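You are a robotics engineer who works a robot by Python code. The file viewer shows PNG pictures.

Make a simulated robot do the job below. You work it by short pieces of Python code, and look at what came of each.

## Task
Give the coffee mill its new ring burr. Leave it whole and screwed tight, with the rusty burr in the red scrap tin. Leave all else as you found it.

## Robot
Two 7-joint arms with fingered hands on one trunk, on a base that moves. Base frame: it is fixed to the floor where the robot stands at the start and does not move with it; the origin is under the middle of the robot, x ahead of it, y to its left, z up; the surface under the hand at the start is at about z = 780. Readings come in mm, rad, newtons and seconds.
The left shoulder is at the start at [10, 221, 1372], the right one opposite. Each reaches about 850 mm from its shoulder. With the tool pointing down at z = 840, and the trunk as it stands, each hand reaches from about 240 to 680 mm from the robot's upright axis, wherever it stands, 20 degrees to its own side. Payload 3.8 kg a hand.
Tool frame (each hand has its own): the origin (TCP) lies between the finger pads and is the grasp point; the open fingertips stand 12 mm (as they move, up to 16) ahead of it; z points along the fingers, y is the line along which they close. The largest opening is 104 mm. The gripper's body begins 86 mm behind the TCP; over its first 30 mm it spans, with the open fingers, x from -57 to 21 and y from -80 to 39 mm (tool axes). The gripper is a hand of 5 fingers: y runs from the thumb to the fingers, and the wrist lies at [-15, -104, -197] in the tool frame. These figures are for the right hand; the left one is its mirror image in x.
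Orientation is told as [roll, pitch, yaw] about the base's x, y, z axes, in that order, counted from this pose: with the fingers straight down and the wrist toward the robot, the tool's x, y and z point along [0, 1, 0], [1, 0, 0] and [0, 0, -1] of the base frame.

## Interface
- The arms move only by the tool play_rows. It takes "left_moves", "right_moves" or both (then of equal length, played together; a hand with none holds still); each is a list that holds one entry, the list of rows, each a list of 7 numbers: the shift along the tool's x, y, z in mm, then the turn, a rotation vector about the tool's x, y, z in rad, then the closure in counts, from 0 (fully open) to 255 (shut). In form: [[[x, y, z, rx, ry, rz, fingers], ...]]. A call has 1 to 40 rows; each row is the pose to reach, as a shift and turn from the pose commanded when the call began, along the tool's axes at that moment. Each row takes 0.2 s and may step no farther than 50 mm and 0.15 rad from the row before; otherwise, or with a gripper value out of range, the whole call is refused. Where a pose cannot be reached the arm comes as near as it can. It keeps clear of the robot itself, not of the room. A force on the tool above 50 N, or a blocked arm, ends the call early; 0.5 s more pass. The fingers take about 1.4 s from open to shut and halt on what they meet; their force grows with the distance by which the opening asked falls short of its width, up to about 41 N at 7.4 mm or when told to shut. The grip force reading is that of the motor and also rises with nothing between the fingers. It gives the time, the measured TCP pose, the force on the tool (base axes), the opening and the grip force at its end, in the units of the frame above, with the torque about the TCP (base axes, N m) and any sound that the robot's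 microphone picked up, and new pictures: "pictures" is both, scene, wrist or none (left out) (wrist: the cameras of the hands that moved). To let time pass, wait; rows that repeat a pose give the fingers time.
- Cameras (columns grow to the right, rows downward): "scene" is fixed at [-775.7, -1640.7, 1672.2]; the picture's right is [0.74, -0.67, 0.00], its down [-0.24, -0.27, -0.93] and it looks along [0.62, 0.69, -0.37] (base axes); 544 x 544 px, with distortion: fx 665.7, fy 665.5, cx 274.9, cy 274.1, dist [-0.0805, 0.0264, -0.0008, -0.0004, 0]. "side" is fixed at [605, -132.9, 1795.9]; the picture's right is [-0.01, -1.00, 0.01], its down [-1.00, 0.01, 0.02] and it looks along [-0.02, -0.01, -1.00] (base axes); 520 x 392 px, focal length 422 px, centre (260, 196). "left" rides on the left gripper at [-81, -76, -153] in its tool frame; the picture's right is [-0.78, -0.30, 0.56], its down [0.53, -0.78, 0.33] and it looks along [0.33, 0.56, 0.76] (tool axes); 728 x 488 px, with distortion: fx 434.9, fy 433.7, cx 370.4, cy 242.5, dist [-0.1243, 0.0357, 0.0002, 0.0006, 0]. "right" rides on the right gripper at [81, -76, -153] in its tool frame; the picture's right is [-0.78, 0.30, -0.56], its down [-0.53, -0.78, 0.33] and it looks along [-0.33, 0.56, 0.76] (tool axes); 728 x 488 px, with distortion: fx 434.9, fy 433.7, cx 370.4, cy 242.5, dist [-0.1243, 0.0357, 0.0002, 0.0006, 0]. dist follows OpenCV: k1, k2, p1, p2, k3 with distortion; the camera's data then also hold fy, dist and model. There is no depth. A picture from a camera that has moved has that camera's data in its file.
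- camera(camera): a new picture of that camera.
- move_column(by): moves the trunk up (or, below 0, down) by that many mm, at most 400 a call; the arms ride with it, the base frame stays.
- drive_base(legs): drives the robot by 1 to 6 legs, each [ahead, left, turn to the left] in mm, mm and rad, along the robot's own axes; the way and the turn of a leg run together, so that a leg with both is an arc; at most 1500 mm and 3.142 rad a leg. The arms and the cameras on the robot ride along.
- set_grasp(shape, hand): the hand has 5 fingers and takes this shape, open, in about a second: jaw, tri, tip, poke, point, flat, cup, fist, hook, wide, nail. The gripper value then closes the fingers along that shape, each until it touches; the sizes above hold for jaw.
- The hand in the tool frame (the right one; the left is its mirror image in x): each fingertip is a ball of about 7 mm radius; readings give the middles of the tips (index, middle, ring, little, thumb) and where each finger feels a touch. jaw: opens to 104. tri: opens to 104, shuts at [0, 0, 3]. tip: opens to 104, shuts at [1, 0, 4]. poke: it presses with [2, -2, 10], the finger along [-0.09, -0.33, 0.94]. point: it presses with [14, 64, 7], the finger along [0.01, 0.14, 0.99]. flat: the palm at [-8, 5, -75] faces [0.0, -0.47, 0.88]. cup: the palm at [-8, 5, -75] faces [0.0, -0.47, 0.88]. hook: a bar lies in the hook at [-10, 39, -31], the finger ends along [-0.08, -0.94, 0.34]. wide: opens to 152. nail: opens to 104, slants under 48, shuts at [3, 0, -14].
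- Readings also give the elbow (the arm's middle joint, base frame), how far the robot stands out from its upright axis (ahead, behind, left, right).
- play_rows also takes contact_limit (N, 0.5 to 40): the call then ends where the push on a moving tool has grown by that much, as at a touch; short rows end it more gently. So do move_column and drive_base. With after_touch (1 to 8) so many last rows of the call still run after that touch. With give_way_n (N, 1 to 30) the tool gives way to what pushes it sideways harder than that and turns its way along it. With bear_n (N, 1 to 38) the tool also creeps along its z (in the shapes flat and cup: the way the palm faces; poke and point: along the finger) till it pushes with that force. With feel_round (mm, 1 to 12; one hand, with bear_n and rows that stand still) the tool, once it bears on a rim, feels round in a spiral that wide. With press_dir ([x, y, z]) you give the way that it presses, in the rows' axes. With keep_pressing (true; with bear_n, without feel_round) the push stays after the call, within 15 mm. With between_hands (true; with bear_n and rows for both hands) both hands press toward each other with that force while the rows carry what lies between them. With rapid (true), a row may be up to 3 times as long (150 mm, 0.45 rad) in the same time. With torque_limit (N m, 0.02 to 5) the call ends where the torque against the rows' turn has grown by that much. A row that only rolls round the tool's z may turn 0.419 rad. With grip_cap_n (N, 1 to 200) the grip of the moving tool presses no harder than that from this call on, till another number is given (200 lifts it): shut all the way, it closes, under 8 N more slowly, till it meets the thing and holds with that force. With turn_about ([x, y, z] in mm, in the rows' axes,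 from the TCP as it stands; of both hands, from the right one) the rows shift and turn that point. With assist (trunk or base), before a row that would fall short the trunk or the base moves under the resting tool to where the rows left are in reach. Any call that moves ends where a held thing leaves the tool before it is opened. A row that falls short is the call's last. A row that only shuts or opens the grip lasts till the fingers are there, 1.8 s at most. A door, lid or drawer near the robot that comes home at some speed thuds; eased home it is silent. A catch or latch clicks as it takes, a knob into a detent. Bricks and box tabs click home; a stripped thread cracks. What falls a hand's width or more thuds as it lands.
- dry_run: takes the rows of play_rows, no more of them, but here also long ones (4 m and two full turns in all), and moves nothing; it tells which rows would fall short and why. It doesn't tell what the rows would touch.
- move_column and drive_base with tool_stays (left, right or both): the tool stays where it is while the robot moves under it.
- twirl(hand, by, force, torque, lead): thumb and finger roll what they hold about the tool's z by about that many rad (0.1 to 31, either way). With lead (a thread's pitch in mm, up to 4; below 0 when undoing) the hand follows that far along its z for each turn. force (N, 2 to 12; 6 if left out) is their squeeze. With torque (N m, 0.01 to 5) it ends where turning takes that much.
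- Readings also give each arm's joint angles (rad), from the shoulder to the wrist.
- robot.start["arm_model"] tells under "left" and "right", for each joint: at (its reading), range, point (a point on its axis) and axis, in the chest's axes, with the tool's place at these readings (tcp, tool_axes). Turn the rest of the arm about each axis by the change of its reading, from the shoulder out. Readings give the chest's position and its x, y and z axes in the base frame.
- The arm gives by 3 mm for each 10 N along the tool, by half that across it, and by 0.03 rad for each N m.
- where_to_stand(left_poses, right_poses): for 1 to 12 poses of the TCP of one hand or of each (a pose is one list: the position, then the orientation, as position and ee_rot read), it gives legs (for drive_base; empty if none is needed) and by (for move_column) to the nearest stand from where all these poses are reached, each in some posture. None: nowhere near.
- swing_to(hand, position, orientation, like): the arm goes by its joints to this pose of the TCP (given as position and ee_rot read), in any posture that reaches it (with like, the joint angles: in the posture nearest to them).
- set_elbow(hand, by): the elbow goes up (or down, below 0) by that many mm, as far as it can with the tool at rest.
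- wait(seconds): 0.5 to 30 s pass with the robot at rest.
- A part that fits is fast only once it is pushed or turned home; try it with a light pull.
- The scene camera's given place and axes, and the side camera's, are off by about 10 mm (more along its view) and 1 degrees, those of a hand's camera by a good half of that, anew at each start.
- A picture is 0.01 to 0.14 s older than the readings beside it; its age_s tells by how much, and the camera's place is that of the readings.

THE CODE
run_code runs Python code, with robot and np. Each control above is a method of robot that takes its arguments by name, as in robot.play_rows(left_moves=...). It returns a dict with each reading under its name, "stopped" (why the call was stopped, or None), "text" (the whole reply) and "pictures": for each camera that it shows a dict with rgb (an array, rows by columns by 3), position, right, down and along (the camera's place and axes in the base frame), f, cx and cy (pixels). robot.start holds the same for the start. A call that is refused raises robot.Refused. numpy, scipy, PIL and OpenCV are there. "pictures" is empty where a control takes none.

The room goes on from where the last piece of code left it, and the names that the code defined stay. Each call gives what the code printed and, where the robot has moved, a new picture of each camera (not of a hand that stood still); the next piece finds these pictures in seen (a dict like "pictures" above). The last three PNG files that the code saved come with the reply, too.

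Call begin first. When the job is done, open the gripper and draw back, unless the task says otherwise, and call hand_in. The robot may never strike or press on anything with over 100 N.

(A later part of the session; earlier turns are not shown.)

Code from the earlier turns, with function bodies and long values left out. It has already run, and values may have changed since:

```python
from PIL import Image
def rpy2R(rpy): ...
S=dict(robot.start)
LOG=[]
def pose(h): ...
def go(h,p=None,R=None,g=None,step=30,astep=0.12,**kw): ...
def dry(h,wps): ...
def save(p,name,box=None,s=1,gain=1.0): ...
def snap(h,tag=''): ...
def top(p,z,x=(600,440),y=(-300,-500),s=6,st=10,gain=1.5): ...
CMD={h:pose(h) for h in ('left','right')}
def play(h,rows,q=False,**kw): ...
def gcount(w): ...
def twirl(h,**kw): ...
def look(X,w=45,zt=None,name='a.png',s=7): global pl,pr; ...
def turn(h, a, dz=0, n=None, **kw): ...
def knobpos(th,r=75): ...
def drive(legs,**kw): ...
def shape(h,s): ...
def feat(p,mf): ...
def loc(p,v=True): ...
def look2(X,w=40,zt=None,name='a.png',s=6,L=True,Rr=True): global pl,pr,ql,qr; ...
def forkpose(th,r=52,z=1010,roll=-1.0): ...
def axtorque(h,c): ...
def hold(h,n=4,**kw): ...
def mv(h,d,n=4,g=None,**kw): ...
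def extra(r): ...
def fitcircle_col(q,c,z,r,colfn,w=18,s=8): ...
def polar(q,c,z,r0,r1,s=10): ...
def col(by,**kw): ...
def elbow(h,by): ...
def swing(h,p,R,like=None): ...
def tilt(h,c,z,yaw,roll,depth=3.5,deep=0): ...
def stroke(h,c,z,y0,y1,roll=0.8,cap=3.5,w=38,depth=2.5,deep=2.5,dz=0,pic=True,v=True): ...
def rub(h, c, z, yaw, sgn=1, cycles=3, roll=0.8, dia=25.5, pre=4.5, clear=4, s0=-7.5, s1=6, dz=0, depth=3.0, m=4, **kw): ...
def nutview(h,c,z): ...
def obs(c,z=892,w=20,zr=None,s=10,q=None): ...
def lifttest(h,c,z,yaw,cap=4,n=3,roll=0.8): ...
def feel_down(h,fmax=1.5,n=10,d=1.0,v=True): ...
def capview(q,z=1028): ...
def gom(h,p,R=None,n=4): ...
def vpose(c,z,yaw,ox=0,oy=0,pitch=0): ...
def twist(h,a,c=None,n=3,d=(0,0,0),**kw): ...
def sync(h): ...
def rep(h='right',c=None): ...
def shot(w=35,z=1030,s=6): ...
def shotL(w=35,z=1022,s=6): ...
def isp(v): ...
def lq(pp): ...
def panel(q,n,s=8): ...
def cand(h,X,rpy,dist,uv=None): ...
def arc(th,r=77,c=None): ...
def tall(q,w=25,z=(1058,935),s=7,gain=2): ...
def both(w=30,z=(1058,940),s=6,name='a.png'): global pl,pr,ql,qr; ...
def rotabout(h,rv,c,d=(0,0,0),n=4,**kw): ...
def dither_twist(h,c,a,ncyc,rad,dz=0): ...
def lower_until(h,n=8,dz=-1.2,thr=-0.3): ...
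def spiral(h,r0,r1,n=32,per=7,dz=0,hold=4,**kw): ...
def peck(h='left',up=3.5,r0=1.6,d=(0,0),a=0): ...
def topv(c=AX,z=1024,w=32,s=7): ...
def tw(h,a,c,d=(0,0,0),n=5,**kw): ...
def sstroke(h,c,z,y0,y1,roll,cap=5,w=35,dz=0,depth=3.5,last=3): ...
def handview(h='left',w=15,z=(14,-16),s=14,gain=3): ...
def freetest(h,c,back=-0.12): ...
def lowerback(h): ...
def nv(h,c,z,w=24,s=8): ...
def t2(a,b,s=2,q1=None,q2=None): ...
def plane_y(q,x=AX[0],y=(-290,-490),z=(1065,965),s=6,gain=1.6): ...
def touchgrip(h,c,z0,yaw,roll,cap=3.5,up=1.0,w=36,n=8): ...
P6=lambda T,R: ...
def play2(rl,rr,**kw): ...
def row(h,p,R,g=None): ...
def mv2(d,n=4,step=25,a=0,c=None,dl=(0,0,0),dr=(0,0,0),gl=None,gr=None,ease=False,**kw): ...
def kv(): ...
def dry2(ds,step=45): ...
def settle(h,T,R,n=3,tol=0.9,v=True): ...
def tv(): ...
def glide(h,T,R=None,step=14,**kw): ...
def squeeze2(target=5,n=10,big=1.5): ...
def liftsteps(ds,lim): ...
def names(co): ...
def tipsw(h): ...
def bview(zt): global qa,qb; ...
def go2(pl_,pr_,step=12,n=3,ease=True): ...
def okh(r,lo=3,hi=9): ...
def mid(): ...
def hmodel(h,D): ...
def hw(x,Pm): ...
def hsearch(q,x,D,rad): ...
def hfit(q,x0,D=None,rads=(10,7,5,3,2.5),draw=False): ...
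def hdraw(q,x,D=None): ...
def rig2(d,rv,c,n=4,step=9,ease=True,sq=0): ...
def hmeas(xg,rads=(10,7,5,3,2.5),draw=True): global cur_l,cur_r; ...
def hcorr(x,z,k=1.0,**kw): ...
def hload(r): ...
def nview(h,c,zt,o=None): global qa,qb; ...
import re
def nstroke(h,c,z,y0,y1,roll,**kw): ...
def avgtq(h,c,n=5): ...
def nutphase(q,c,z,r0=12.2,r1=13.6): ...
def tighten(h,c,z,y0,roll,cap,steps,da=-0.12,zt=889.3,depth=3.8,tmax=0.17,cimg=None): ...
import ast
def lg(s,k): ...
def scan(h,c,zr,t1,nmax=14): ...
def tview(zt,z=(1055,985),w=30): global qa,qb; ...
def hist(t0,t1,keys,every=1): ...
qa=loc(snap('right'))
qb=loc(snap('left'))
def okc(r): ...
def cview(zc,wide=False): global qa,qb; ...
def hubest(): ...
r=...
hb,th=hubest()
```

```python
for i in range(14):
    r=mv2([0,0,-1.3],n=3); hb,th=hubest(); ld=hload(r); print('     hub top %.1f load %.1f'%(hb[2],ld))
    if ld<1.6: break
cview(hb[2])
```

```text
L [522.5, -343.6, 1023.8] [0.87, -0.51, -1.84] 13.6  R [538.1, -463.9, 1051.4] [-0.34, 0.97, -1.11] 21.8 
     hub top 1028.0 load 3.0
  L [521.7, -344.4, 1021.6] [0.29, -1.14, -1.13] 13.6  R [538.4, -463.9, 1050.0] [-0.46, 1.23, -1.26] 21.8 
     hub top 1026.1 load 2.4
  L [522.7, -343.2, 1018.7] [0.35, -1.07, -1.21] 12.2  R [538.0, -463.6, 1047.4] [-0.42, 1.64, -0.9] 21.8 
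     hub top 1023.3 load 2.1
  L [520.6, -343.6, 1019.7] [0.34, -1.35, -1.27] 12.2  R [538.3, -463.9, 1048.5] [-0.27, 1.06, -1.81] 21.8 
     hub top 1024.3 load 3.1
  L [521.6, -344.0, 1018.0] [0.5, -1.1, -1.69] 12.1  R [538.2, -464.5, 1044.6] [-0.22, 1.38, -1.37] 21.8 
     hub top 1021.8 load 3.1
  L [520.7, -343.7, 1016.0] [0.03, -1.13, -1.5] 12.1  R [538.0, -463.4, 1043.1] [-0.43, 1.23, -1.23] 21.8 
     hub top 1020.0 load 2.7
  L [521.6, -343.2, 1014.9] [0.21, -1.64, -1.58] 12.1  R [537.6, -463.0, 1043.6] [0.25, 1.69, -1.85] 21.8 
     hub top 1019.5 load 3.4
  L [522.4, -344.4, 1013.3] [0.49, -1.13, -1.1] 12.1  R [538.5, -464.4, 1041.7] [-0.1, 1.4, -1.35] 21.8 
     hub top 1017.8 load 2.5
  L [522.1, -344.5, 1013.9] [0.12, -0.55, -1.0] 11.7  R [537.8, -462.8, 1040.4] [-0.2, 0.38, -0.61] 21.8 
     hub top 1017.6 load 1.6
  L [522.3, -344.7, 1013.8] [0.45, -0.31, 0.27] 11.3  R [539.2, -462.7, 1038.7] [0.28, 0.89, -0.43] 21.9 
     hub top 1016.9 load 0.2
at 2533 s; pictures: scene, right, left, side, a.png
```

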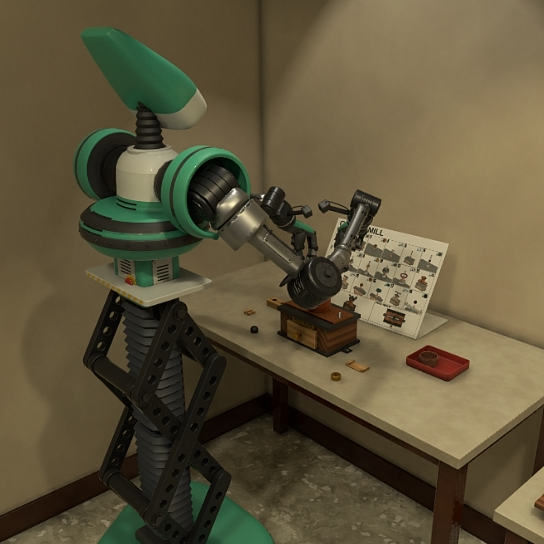

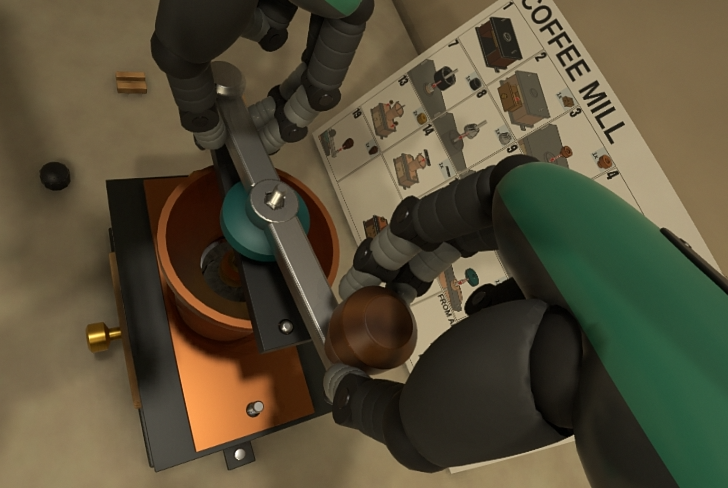

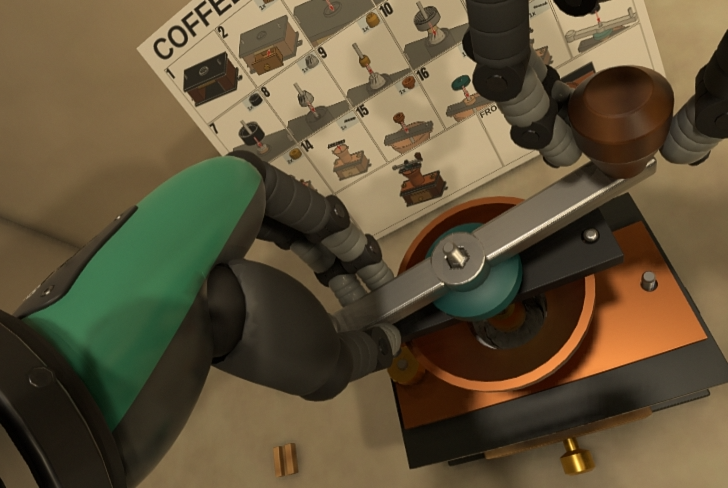

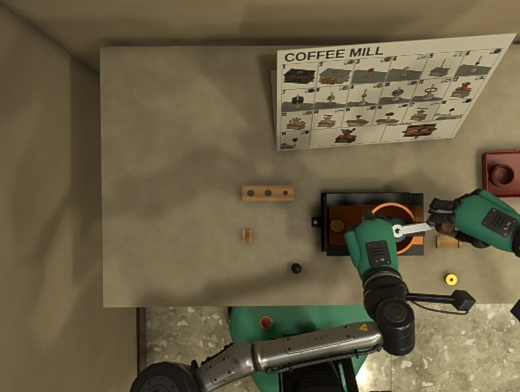

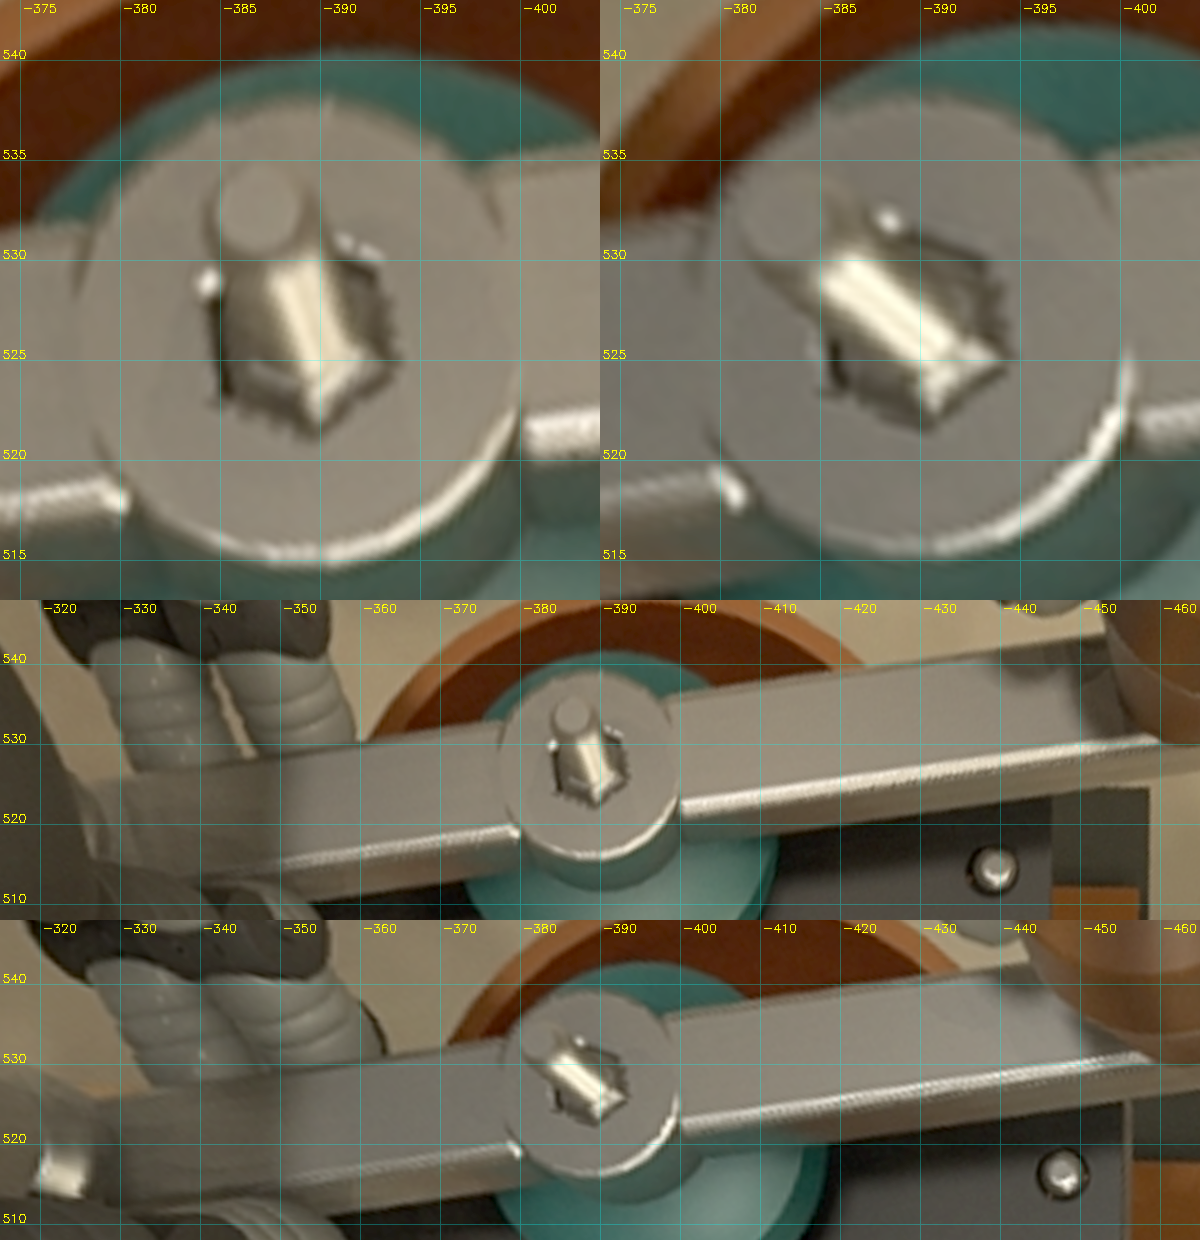

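```python
r=mv2([0,0,-0.6],n=3); hb,th=hubest()
r=mv2([0,0,0.3],a=-0.07,c=hb,n=3); r=mv2([0,0,0],a=-0.07,c=hb,n=3); hb,th=hubest(); print(hb,th)
r=mv2([0,0,0],n=5,gl=gcount(30),gr=gcount(44))
r=mv2([0,0,12],n=2); r=mv2([0,0,30],n=2,step=10)
cview(1015.7)
def lg(s,k):
    m=re.search('^'+re.escape(k)+r': (.*)',s,re.M)
    return ast.literal_eval(re.sub(r'(?<=[\[ ])-(?=[,\]])','None',m[1])) if m else None
ts=[lg(s,'time_s') for s in LOG if isinstance(s,str) and 'left_position' in s and np.linalg.norm(np.array(lg(s,'left_position'))-[415.5,-225.2,788.1])<3]
print(ts)
hist(ts[0]-32,ts[-1]+22,['left_position','left_ee_rot','left_finger_gap','chest position','left_joint angles','left_elbow'])
```

```text
, 1011.1] [0.37, -1.0, 0.74] 13.3  R [533.1, -464.3, 1039.5] [-0.28, 0.7, -0.3] 21.9 
  L [527.8, -343.1, 1011.7] [0.01, -0.9, 0.27] 10.5  R [528.2, -464.3, 1039.0] [-0.22, 0.65, -0.39] 21.8 
[ 526.95 -388.9  1015.74] 0.0033003180504879415
  L [528.0, -343.1, 1011.7] [-0.1, -0.08, 0.27] 28.8  R [528.5, -464.6, 1038.9] [-0.03, 0.13, -0.08] 43.5 
  L [527.5, -342.9, 1022.3] None 28.8  R [526.5, -464.9, 1051.2] None 43.5 
  L [528.1, -343.0, 1054.0] None 28.8  R [527.2, -465.0, 1079.8] None 43.5 
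[1083.3, 1084.0, 1084.7, 1086.5]
1053.0 [523.7, -387.2, 1027.3] [1.247, -0.001, -2.3] 35.2 [19.7, -298.0, 1373.1] [1.173, 0.553, -1.836, 1.506, 0.23, 0.368, -0.492] [296.9, 53.6, 1262.1]
1054.3 [523.7, -387.3, 1027.4] [1.245, 0.0, -2.3] 22.1 [19.3, -297.9, 1373.1] [1.176, 0.552, -1.84, 1.506, 0.23, 0.368, -0.489] [297.4, 53.7, 1265.1]
1056.5 [523.3, -389.2, 1027.6] [1.249, 0.003, -1.329] 21.0 [19.3, -297.8, 1373.1] [0.023, -0.014, -0.777, 1.703, -0.693, -0.539, -0.658] [84.6, -100.6, 1082.8]
1058.0 [523.2, -389.5, 1027.9] [1.251, 0.001, -1.329] 36.6 [19.2, -297.9, 1373.1] [0.023, -0.014, -0.777, 1.703, -0.693, -0.539, -0.658] [84.6, -100.6, 1082.8]
1059.9 [524.8, -386.1, 1028.9] [1.255, 0.0, -2.301] 36.7 [19.8, -298.1, 1373.1] [1.208, 0.546, -1.883, 1.508, 0.344, 0.38, -0.583] [302.2, 52.5, 1268.4]
1061.4 [523.4, -388.0, 1028.6] [1.254, -0.002, -2.303] 19.9 [19.2, -298.1, 1373.1] [1.21, 0.545, -1.888, 1.508, 0.342, 0.38, -0.579] [303.5, 49.0, 1274.9]
1064.4 [523.3, -389.6, 1027.0] [1.252, 0.002, -1.33] 18.6 [19.9, -298.9, 1373.8] [0.344, 0.22, -1.122, 1.705, -0.703, -0.77, -0.208] [168.2, -39.1, 1104.0]
1065.0 [523.2, -389.2, 1027.5] [1.253, 0.002, -1.448] 18.6 [19.2, -298.1, 1373.4] [0.384, 0.302, -1.141, 1.744, -0.595, -0.66, -0.25] [176.0, -17.5, 1108.9]
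1065.6 [522.3, -389.1, 1030.4] [1.254, 0.002, -1.45] 18.6 [19.7, -298.0, 1373.0] [0.386, 0.305, -1.141, 1.751, -0.588, -0.663, -0.255] [177.3, -16.0, 1111.2]
1066.5 [522.1, -389.6, 1031.4] [1.254, 0.002, -1.448] 18.6 [19.3, -298.0, 1373.0] [0.387, 0.305, -1.141, 1.751, -0.585, -0.667, -0.257] [177.3, -16.0, 1111.2]
1067.2 [522.4, -389.3, 1034.8] [1.254, 0.002, -1.45] 18.6 [19.6, -298.2, 1373.0] [0.391, 0.309, -1.141, 1.763, -0.574, -0.674, -0.265] [177.3, -12.8, 1111.8]
1067.9 [521.4, -389.5, 1038.4] [1.254, 0.002, -1.448] 18.6 [19.3, -297.9, 1373.0] [0.396, 0.311, -1.141, 1.772, -0.562, -0.682, -0.272] [180.3, -13.2, 1115.5]
1068.6 [522.4, -388.8, 1041.3] [1.254, 0.002, -1.448] 18.6 [19.4, -298.0, 1373.0] [0.401, 0.312, -1.143, 1.78, -0.55, -0.691, -0.281] [181.3, -9.4, 1111.2]
1069.3 [523.4, -388.0, 1044.2] [1.254, 0.003, -1.448] 18.6 [19.4, -298.0, 1373.0] [0.407, 0.314, -1.143, 1.789, -0.539, -0.698, -0.29] [179.8, -14.2, 1115.5]
1071.3 [437.0, -329.9, 1057.2] [1.249, -0.003, -1.598] 18.6 [19.4, -298.1, 1373.2] [0.278, 0.682, -1.164, 2.173, -0.522, -0.614, -0.278] [135.9, 86.6, 1140.4]
1072.1 [437.1, -329.9, 1057.0] [1.249, -0.003, -1.598] 18.6 [19.3, -297.9, 1373.2] [0.278, 0.682, -1.164, 2.171, -0.524, -0.614, -0.278] [135.9, 86.6, 1140.4]
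1072.8 [437.2, -330.1, 1056.9] [1.249, -0.003, -1.598] 18.6 [19.4, -298.2, 1373.2] [0.278, 0.682, -1.164, 2.171, -0.524, -0.614, -0.278] [135.9, 86.6, 1140.4]
1074.1 [437.0, -330.2, 1057.0] [1.249, -0.001, -1.598] 18.6 [19.9, -298.0, 1372.3] [0.278, 0.682, -1.164, 2.171, -0.522, -0.614, -0.278] [135.9, 86.6, 1140.4]
1075.6 [417.2, -225.0, 1001.0] [1.248, -0.003, -1.602] 18.6 [20.3, -297.9, 1373.7] [-0.11, 0.918, -0.85, 2.149, -0.983, -0.281, 0.15] [57.2, 141.3, 1178.7]
1077.5 [417.5, -224.9, 882.4] [1.248, -0.003, -1.602] 18.6 [34.7, -297.8, 1252.1] [-0.264, 0.829, -0.663, 2.19, -0.77, -0.199, -0.18] [29.6, 124.7, 1041.2]
1078.6 [416.9, -225.0, 815.3] [1.25, -0.003, -1.602] 18.6 [34.5, -298.2, 1252.2] [-0.389, 0.562, -0.51, 1.955, -0.923, 0.058, -0.236] [-10.4, 66.0, 1010.5]
1079.8 [415.9, -225.7, 794.9] [1.248, -0.003, -1.602] 18.6 [34.6, -298.1, 1252.2] [-0.401, 0.483, -0.469, 1.878, -0.935, 0.133, -0.281] [-21.1, 46.3, 1002.1]
1080.5 [416.2, -224.3, 794.0] [1.253, 0.003, -1.602] 18.6 [34.6, -298.0, 1252.2] [-0.405, 0.475, -0.464, 1.873, -0.941, 0.138, -0.291] [-17.6, 45.3, 1002.3]
1081.2 [416.6, -225.5, 793.0] [1.253, 0.003, -1.602] 18.6 [34.6, -298.0, 1252.2] [-0.405, 0.469, -0.463, 1.868, -0.941, 0.143, -0.295] [-23.4, 42.7, 998.7]
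1081.9 [416.3, -226.5, 791.9] [1.253, 0.003, -1.602] 18.6 [34.6, -298.0, 1252.2] [-0.405, 0.464, -0.459, 1.862, -0.942, 0.148, -0.298] [-21.5, 41.7, 999.2]
1082.6 [416.3, -226.7, 791.4] [1.253, 0.003, -1.602] 18.6 [34.6, -298.0, 1252.2] [-0.405, 0.463, -0.459, 1.861, -0.942, 0.15, -0.3] [-20.1, 39.8, 997.3]
1083.3 [416.8, -224.6, 789.3] [1.253, 0.003, -1.602] 18.6 [34.6, -298.0, 1252.2] [-0.405, 0.457, -0.456, 1.855, -0.942, 0.155, -0.304] [-20.7, 39.8, 1001.9]
1084.0 [415.2, -224.5, 788.8] [1.253, 0.003, -1.602] 18.6 [34.6, -298.0, 1252.2] [-0.41, 0.452, -0.45, 1.852, -0.942, 0.162, -0.309] [-24.0, 38.9, 998.9]
1084.7 [415.5, -225.2, 788.1] [1.252, 0.003, -1.602] 18.6 [34.5, -298.0, 1252.3] [-0.407, 0.447, -0.45, 1.845, -0.942, 0.164, -0.312] [-19.7, 35.3, 997.3]
1086.5 [416.4, -225.6, 788.0] [1.253, 0.003, -1.601] 39.1 [34.6, -298.0, 1252.2] [-0.407, 0.45, -0.454, 1.848, -0.942, 0.161, -0.309] [-21.6, 40.8, 999.8]
1087.1 [410.8, -224.8, 802.2] [1.253, 0.003, -1.601] 39.1 [34.4, -297.8, 1252.3] [-0.422, 0.503, -0.473, 1.916, -0.939, 0.112, -0.284] [-27.3, 53.9, 1005.5]
1088.0 [400.1, -225.8, 832.2] [1.25, 0.004, -1.602] 39.1 [34.7, -298.3, 1252.2] [-0.438, 0.613, -0.517, 2.044, -0.918, 0.005, -0.239] [-19.1, 81.8, 1019.4]
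1089.4 [411.6, -199.4, 949.4] [1.248, 0.002, -1.602] 39.1 [34.7, -297.9, 1252.2] [-0.29, 1.07, -0.578, 2.423, -0.613, -0.311, -0.159] [44.5, 168.7, 1095.8]
1091.5 [528.0, -251.8, 947.0] [-0.901, 0.001, 0.248] 39.1 [34.7, -297.9, 1251.8] [0.005, 0.237, -0.253, 2.063, 0.457, -0.92, 0.888] [90.5, -15.9, 963.8]
1092.5 [528.8, -287.2, 917.1] [-0.897, 0.002, 0.006] 39.1 [35.0, -298.0, 1251.7] [0.134, 0.314, -0.354, 1.868, 0.761, -0.853, 0.646] [123.5, 6.1, 972.1]
1093.6 [529.1, -301.1, 898.5] [-0.898, -0.001, -0.301] 39.1 [35.2, -298.1, 1251.7] [0.321, 0.351, -0.438, 1.618, 1.173, -0.932, 0.244] [171.8, 8.1, 988.7]
1094.5 [528.5, -301.5, 889.1] [-0.899, -0.001, -0.301] 39.4 [34.7, -298.0, 1251.8] [0.318, 0.34, -0.44, 1.59, 1.182, -0.916, 0.215] [172.2, 11.6, 987.6]
1094.8 [528.5, -301.4, 889.0] [-0.895, 0.001, -0.299] 39.4 [34.7, -298.0, 1251.8] [0.318, 0.342, -0.44, 1.59, 1.18, -0.916, 0.216] [172.2, 11.6, 987.6]
1096.4 [528.6, -301.4, 888.9] [-0.895, -0.001, -0.298] 24.0 [34.7, -298.0, 1251.7] [0.318, 0.342, -0.44, 1.59, 1.18, -0.916, 0.215] [172.2, 11.6, 987.6]
1097.7 [528.1, -301.4, 889.1] [-0.897, 0.0, -0.22] 24.0 [34.7, -298.1, 1251.8] [0.269, 0.344, -0.433, 1.649, 1.089, -0.864, 0.316] [159.2, 9.3, 980.9]
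1099.1 [528.0, -301.1, 889.2] [-0.898, 0.001, -0.139] 23.3 [34.8, -297.9, 1251.7] [0.22, 0.335, -0.424, 1.707, 0.976, -0.824, 0.426] [145.1, 5.1, 978.8]
1100.6 [528.8, -301.6, 888.9] [-0.897, -0.001, -0.058] 22.9 [34.8, -297.9, 1251.7] [0.171, 0.312, -0.41, 1.756, 0.85, -0.794, 0.534] [133.5, 0.7, 975.7]
1101.9 [528.4, -301.4, 889.3] [-0.899, 0.001, 0.019] 20.6 [34.9, -297.8, 1251.7] [0.122, 0.279, -0.393, 1.801, 0.719, -0.78, 0.634] [120.8, -5.9, 968.2]
1103.2 [527.7, -300.3, 888.4] [-0.899, 0.003, 0.103] 20.8 [34.7, -297.8, 1251.7] [0.07, 0.229, -0.374, 1.84, 0.578, -0.771, 0.723] [106.6, -22.3, 964.5]
1104.7 [527.4, -300.7, 889.0] [-0.895, 0.001, 0.179] 19.4 [34.8, -297.9, 1251.9] [0.037, 0.208, -0.386, 1.871, 0.436, -0.752, 0.846] [97.2, -28.1, 962.2]
1106.2 [527.5, -300.9, 889.1] [-0.895, 0.003, 0.18] 35.9 [34.7, -298.0, 1251.9] [0.037, 0.208, -0.386, 1.871, 0.436, -0.754, 0.848] [98.3, -30.2, 964.1]
1107.6 [527.7, -302.8, 888.4] [-0.903, -0.003, -0.304] 37.3 [35.0, -298.0, 1252.4] [0.365, 0.422, -0.543, 1.583, 1.258, -0.834, 0.239] [182.4, 28.0, 998.9]
1108.3 [528.0, -303.2, 888.3] [-0.901, -0.003, -0.301] 29.8 [34.6, -298.0, 1252.3] [0.365, 0.421, -0.543, 1.581, 1.257, -0.833, 0.243] [179.9, 27.6, 999.9]
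at 2540 s; pictures: scene, right, left, side, a.png
```

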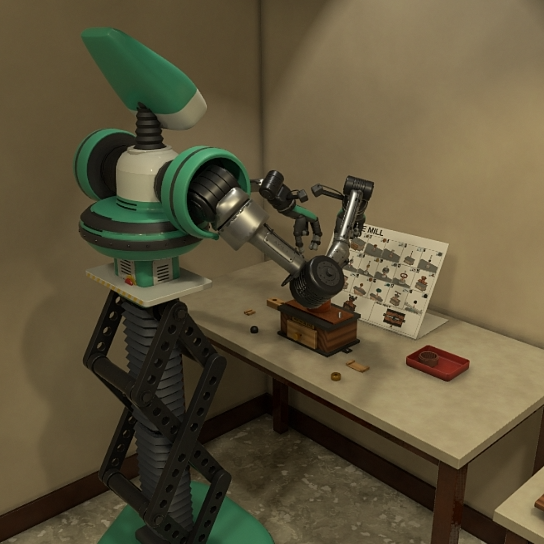

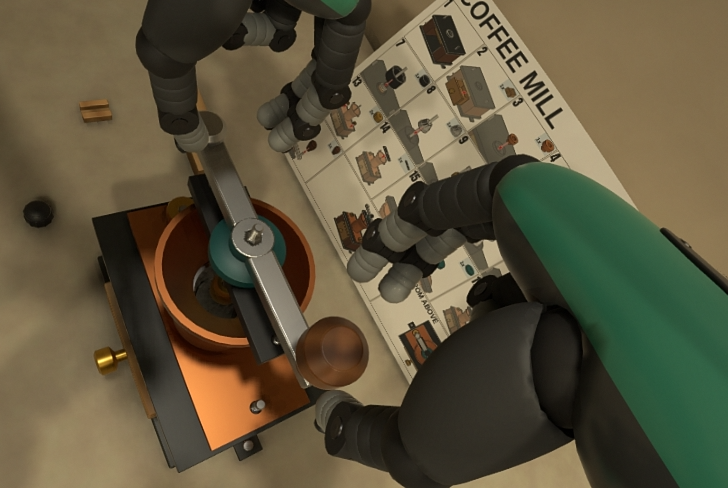

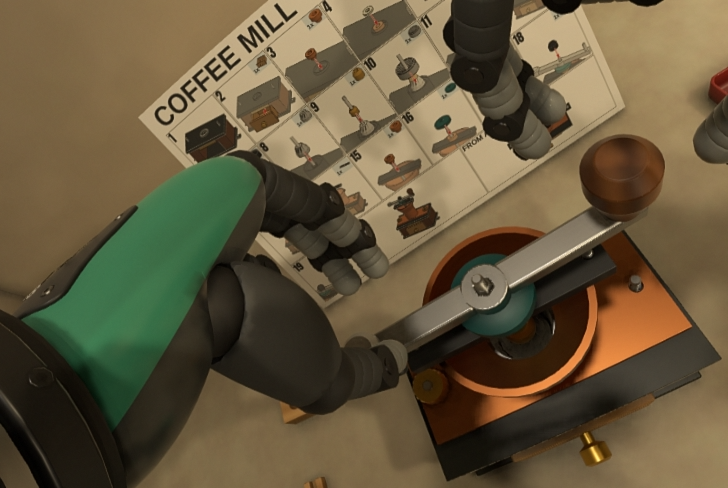

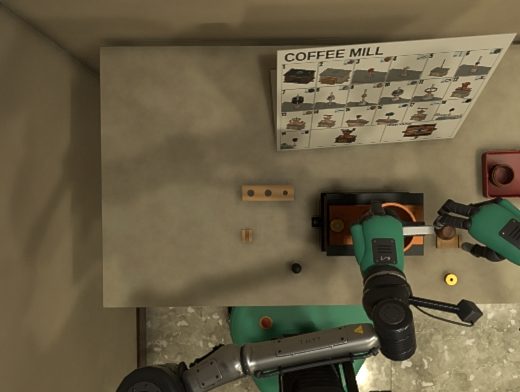

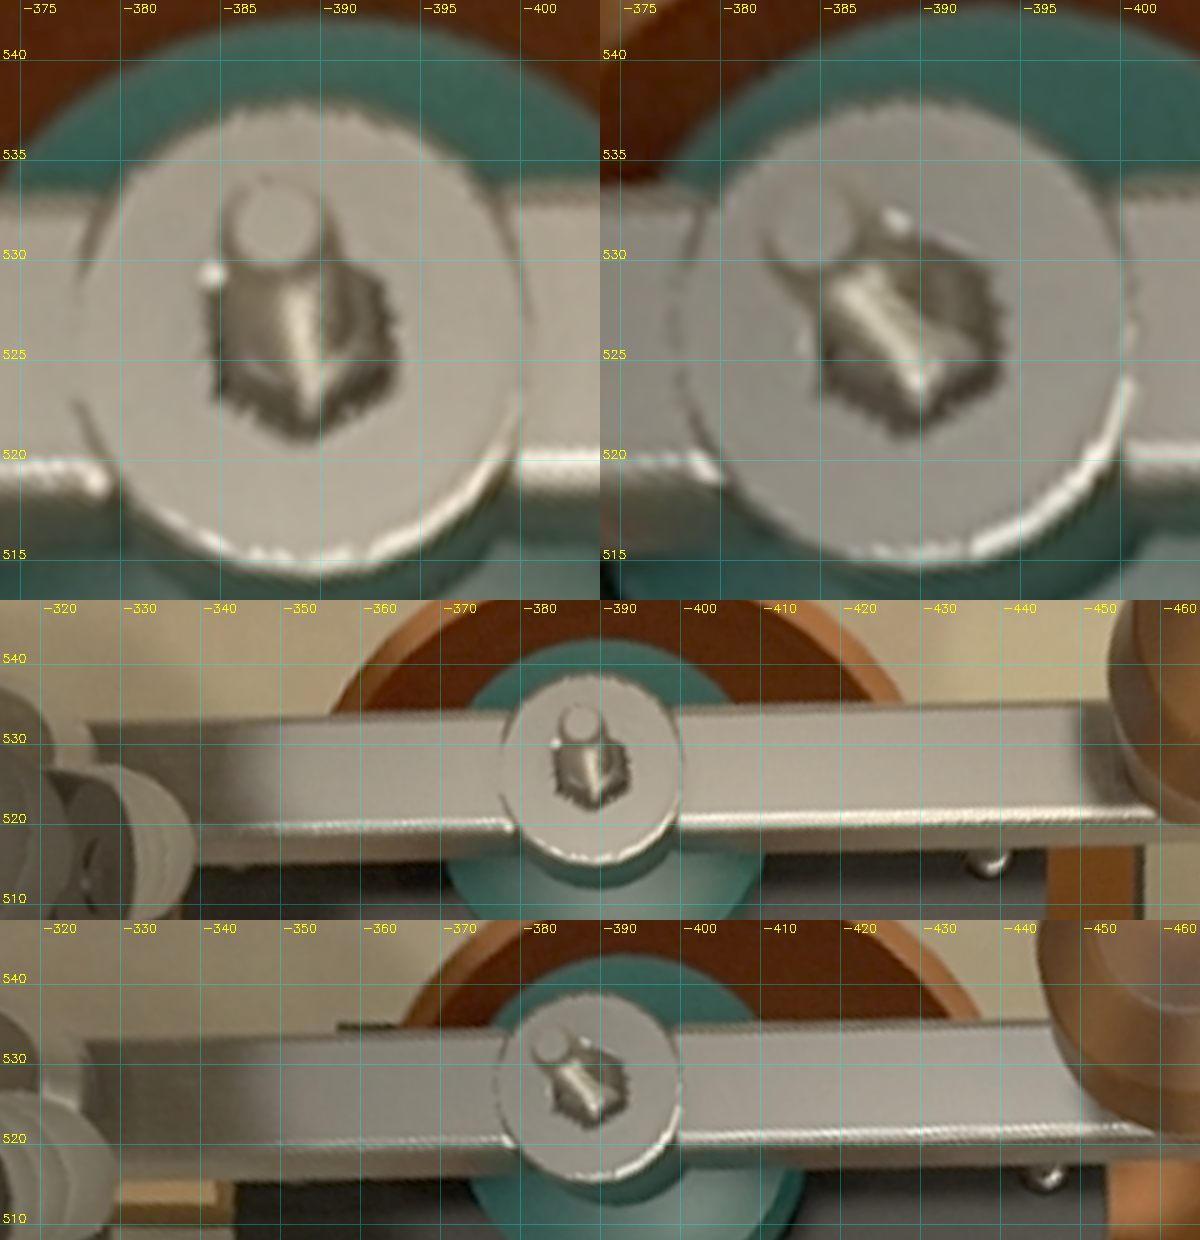

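```python
r=mv2([0,0,25],n=2,step=10)
glide('right',[520,-560,1100],step=14)
glide('left',[500,-250,1090],step=14)
shape('left','tip'); play('left',[[0,0,0,0,0,0,gcount(39)]]*5,q=True)
col(-70,tool_stays='both')
glide('left',[450,-200,960],rpy2R([-0.4,0,0]),step=14); print(S['left_joint angles'],S['left_elbow'])
glide('left',[430,-205,860],step=14)
qb=loc(snap('left'))
Image.fromarray(np.hstack([top(qb,790,(440,400),(-204,-244),16,st=5,gain=2.2),top(qb,797,(440,400),(-204,-244),16,st=5,gain=2.2)])).save('/tmp/a.png')
RI=rpy2R([1.25,0,-1.6])
dry('left',[([430,-200,950],None),([411.6,-199.4,949.4],RI),([400,-225,832],RI),([411,-225,802],RI),([416,-225.5,788],RI)])
```

```text
L [527.3, -341.2, 1078.6] None 28.9  R [526.7, -464.6, 1106.1] None 43.5 
  p [519.4, -560.2, 1101.1] Fm [-0.32, -0.33, -0.11] gap 43.5 
  p [498.3, -249.2, 1088.9] Fm [-0.3, -0.28, -0.03] gap 28.9 
[-322.0, 134.0] [32.9, -298.5, 1253.7] None
  p [450.4, -199.9, 959.5] Fm [0.18, -0.03, -0.05] gap 40.9 
[0.815, 1.136, -1.154, 2.337, 0.6, -0.991, 1.433] [184.9, 175.8, 1154.1]
  p [430.0, -204.4, 859.7] Fm [-0.2, 0.0, 0.54] gap 40.9 
left n 233 E [-0.22 -1.08  0.3 ] rot [0.77 0.11 0.75] tcp [ 430.22 -203.32  859.4 ]
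every row is in reach
left fingertips at the last pose, as now bent (base frame): [[418.0, -253.0, 786.0], [374.0, -220.0, 811.0], [371.0, -217.0, 828.0], [368.0, -216.0, 841.0], [419.0, -198.0, 786.0]]
at 2554 s; pictures: scene, right, left, side, a.png
```

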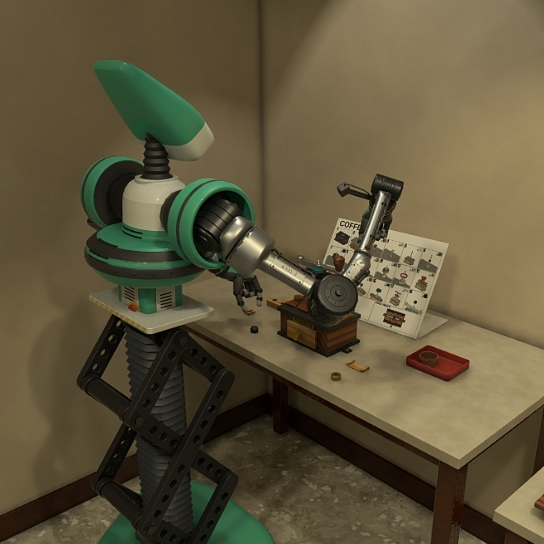

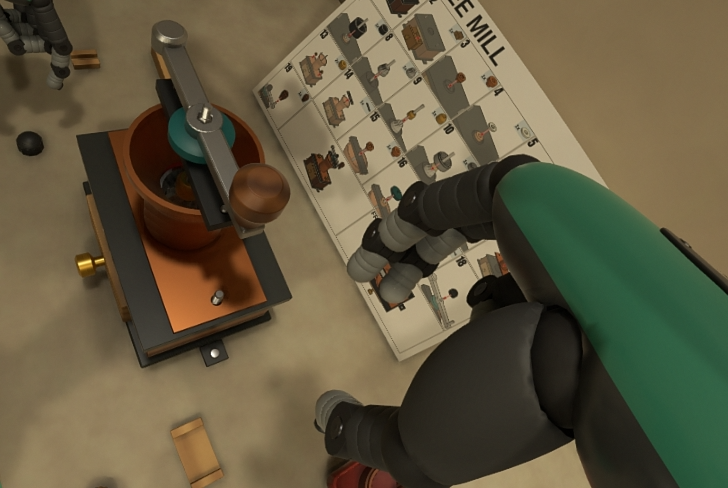

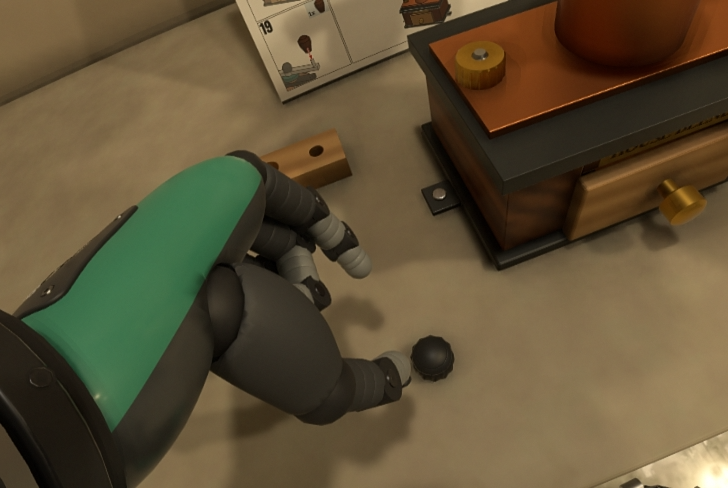

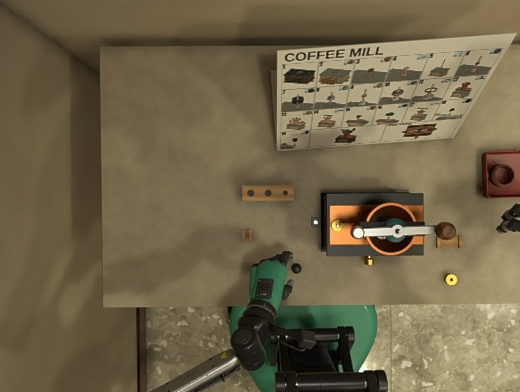

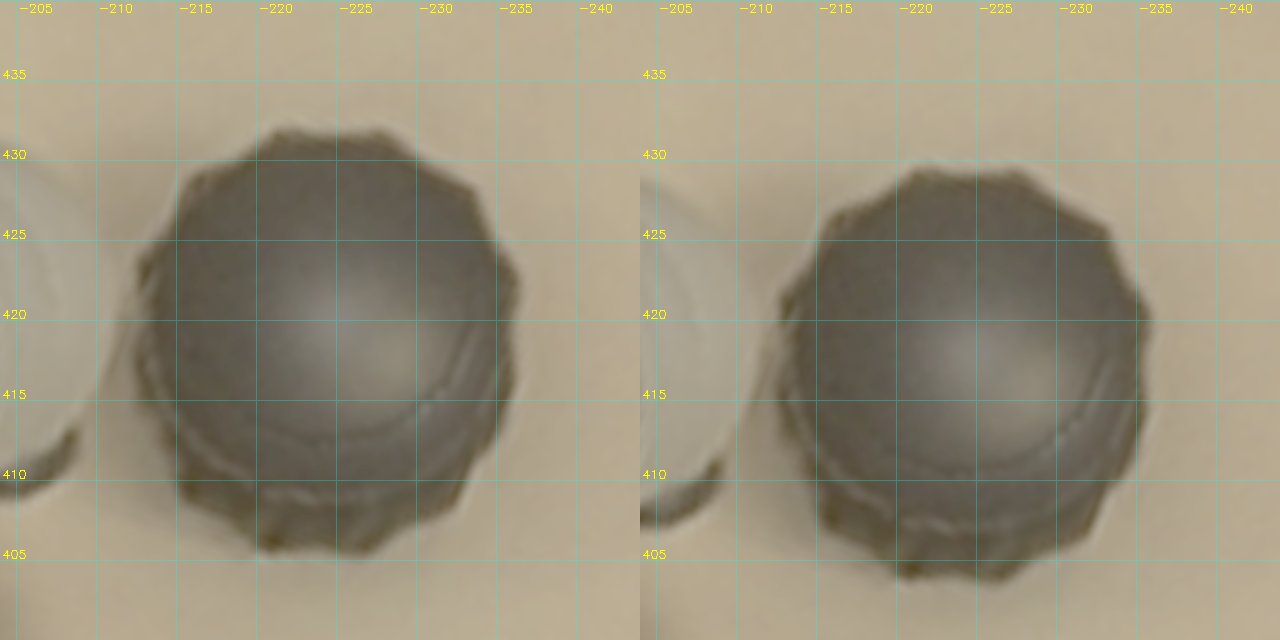

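```python
glide('left',[430,-200,950],step=14)
glide('left',[411.6,-199.4,949.4],RI,step=14); print(S['left_joint angles'],S['left_elbow'],S['left_ee_rot'])
PC=np.array([419.2,-224.8]); Tl,Rl=tilt('left',PC,788.3,-1.6,-1.25)
dry('left',[([400,-225,832],RI),(Tl+[-3,0,14],RI),(Tl,RI)])
```

```text
p [430.0, -200.4, 949.6] Fm [0.17, 0.16, 0.04] gap 40.9 
  p [410.2, -199.6, 947.7] Fm [0.08, -0.03, -0.09] gap 40.9 
[0.721, 1.293, -1.618, 2.429, -0.965, -0.585, 0.454] [138.4, 195.5, 1162.2] [1.247, 0.003, -1.606]
every row is in reach
left fingertips at the last pose, as now bent (base frame): [[419.0, -252.0, 788.0], [374.0, -219.0, 813.0], [372.0, -216.0, 830.0], [368.0, -215.0, 843.0], [419.0, -197.0, 788.0]]
at 2563 s; pictures: scene, left, side
```

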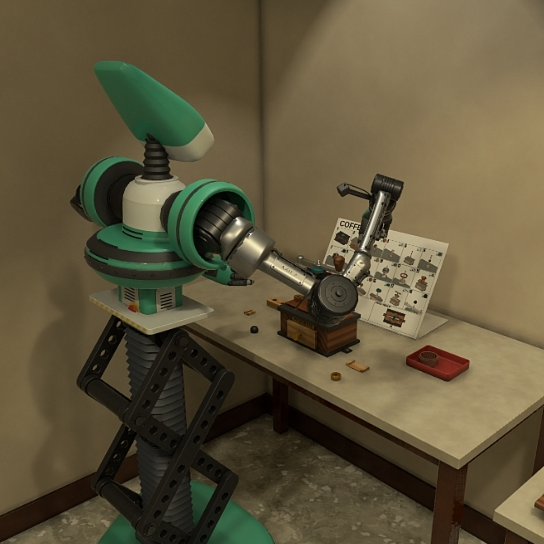

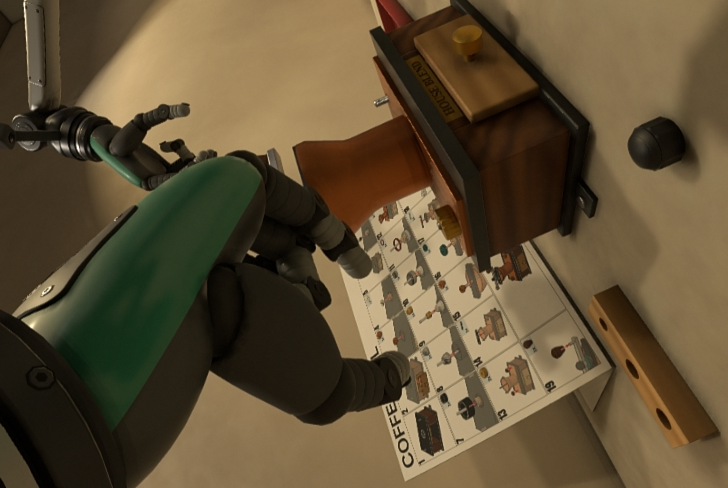

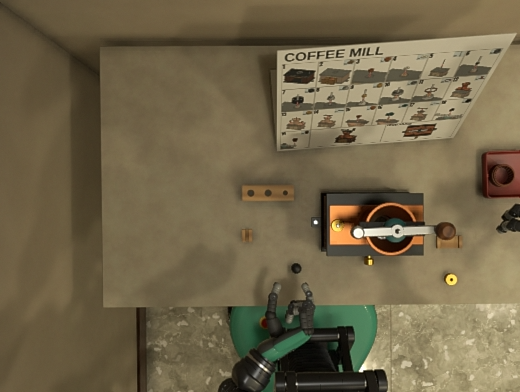

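```python
glide('left',[405,-225,835],RI,step=12); glide('left',Tl+[-2,0,14],RI,step=8)
r=go('left',Tl+[0,0,5],RI,q=True); r=mv('left',[0,0,0])
for i in range(6):
    r=mv('left',[0,0,-1.2],n=3)
    if r['left_mean force'][2]>0.7 or S['left_position'][2]<Tl[2]+0.3: break
print(tipsw('left')[[0,4]].round(1).tolist(),S['left_joint angles'])
qa=loc(snap('right'),v=False)
save(qa,'/tmp/a.png',(0,90,110,200),8,1.8)
```

```text
p [405.0, -225.1, 835.0] Fm [0.37, -0.08, 0.44] gap 40.9 
  p [414.0, -224.4, 803.8] Fm [0.05, -0.1, 0.42] gap 40.9 
  d [0 0 0] p [415.6, -224.9, 794.0] Fm [-0.09, 0.23, 0.15] M [-0.02, -0.03, -0.01] gap 40.9 0.1 
  d [ 0.   0.  -1.2] p [416.2, -222.8, 793.8] Fm [0.13, 0.31, 0.01] M [-0.03, 0.0, -0.03] gap 40.9 0.0 
  d [ 0.   0.  -1.2] p [416.3, -224.7, 790.9] Fm [-0.04, -0.28, -0.21] M [0.0, -0.02, 0.0] gap 40.9 0.1 
  d [ 0.   0.  -1.2] p [416.0, -223.7, 788.6] Fm [0.3, -0.25, -0.1] M [-0.03, 0.0, -0.01] gap 40.9 0.1 
[[419.1, -251.5, 787.8], [419.9, -196.1, 787.7]] [0.562, 0.908, -1.7, 1.866, -1.415, -0.686, 0.824]
at 2571 s; pictures: scene, left, side, a.png
```

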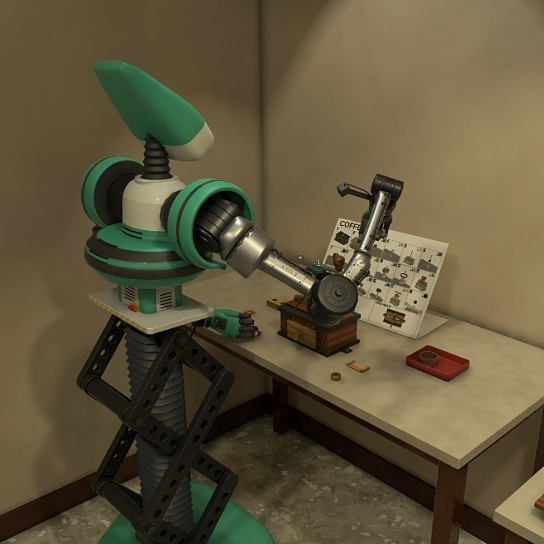

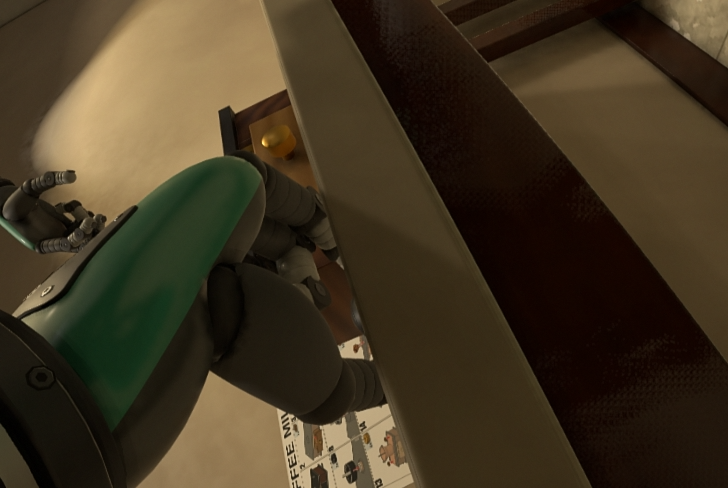

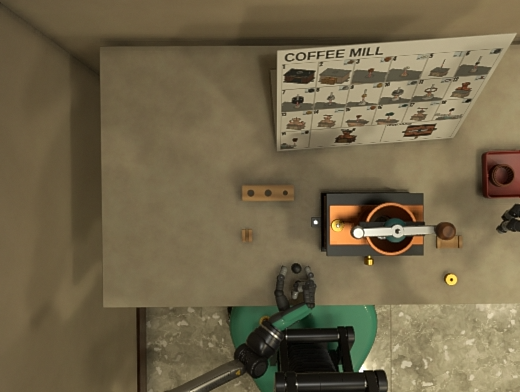

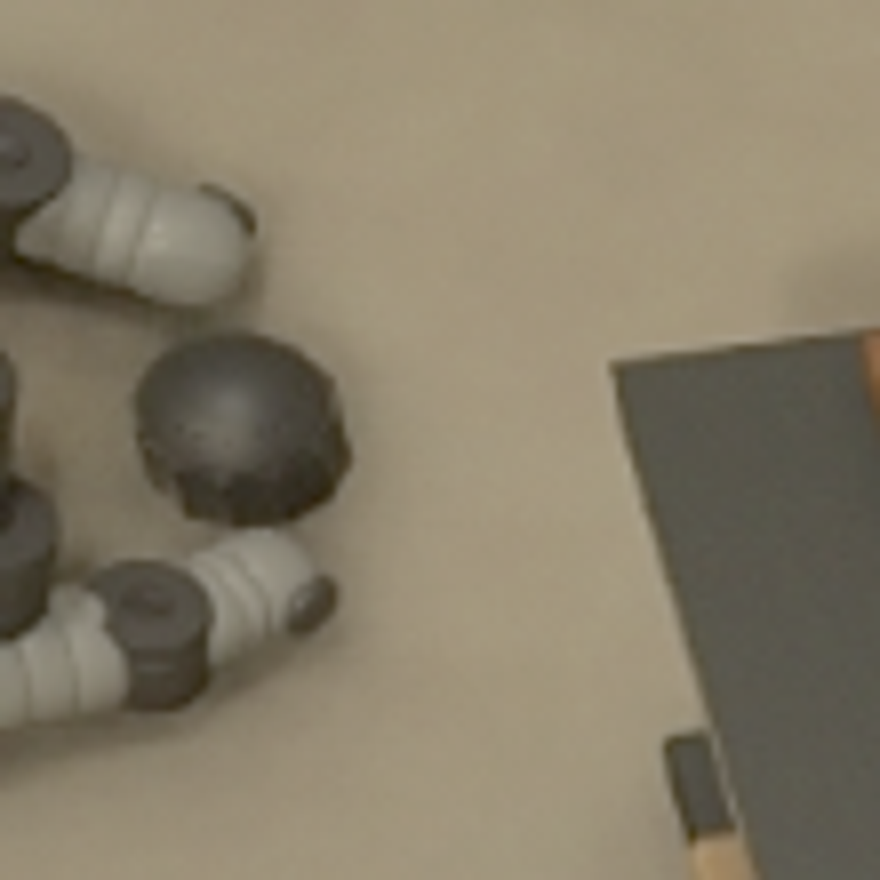

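```python
r=mv('left',[0,0,0],g=gcount(28),n=3)
r=mv('left',[0,0,0],g=255,grip_cap_n=3.5,n=6); print(r.get('left_touch'),tipsw('left')[[0,4]].round(1).tolist())
CAP_UP=pose('left')[0].copy()
if S['left_finger_gap']>14:
    for d in (2,4,10):
        r=mv('left',[0,0,d])
    print(r.get('left_touch'))
    glide('left',CMD['left'][0]+[0,0,40],step=8)
```

```text
d [0 0 0] p [416.0, -223.9, 788.8] Fm [-0.07, -0.14, 0.06] M [0.01, -0.07, 0.0] gap 29.0 0.1 
  d [0 0 0] p [416.1, -223.9, 788.7] Fm [0.04, 0.13, -0.16] M [0.01, 0.04, 0.0] gap 18.8 3.8 
[[-0.2, 11.8, 4.0], None, None, None, [-0.1, -13.1, 2.7]] [[420.2, -240.7, 788.1], [420.2, -204.7, 787.7]]
  d [0 0 2] p [416.6, -224.5, 793.3] Fm [-0.17, -0.26, 0.49] M [0.03, 0.03, 0.01] gap 18.8 3.4 
  d [0 0 4] p [416.2, -223.4, 796.5] Fm [0.05, -0.17, -0.15] M [0.03, -0.03, -0.03] gap 18.8 3.6 
  d [ 0  0 10] p [415.9, -223.9, 805.2] Fm [-0.09, -0.47, -0.09] M [0.01, -0.03, 0.0] gap 18.8 3.5 
[[0.5, 11.4, 3.9], None, None, None, [0.2, -12.6, 2.7]]
  p [416.0, -224.4, 847.7] Fm [0.14, -0.18, 0.03] gap 18.8
at 2578 s; pictures: scene, left, side
```

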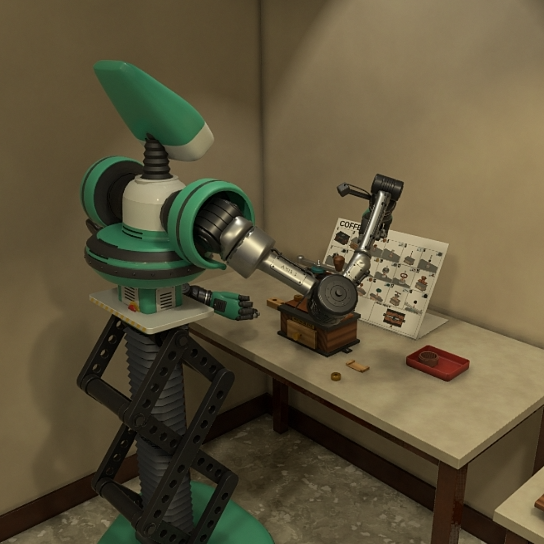

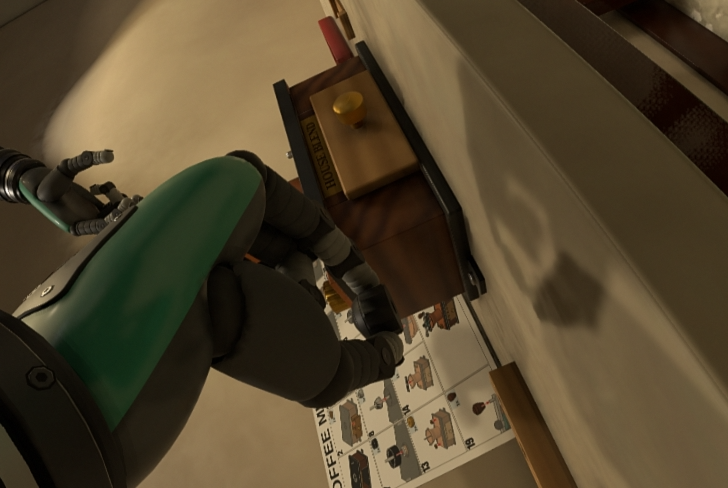

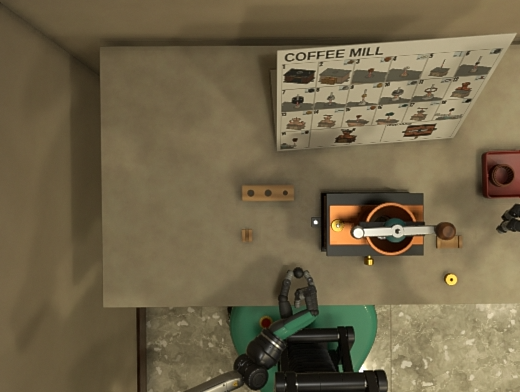

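```python
glide('left',[417,-225,885],step=10)
col(120,tool_stays='right'); print(S['left_position'],S['left_finger_gap'],S['right_position'],S['right_elbow'],S['right_joint angles'])
RO=rpy2R([0,-0.8,1.0])
dry('right',[([530,-560,1075],RO),([540,-532,1050],RO)])
NC=np.array([526.3,-389.2]); Tl,Rl=tilt('left',NC,1046,-1.45,-1.25)
dry('left',[([437,-330,1060],RI),(Tl+[0,0,10],Rl),(Tl+[0,0,-20],Rl)])
```

```text
p [417.2, -225.4, 884.1] Fm [-0.19, -0.27, -0.33] gap 18.8 
[-442.0, 14.0] [20.2, -298.2, 1372.0] None
[416.7, -225.1, 1004.3] 18.8 [518.9, -558.9, 1098.7] [166.3, -714.8, 1181.4] [0.37, 0.749, -0.133, 1.754, 1.23, -1.447, -0.382]
every row is in reach
right fingertips at the last pose, as now bent (base frame): [[546.0, -508.0, 1070.0], [561.0, -518.0, 1070.0], [537.0, -584.0, 1085.0], [544.0, -594.0, 1089.0], [530.0, -549.0, 1028.0]]
every row is in reach
left fingertips at the last pose, as now bent (base frame): [[529.0, -406.0, 1027.0], [474.0, -392.0, 1053.0], [473.0, -389.0, 1072.0], [470.0, -389.0, 1084.0], [524.0, -371.0, 1028.0]]
at 2582 s; pictures: scene, left, side
```

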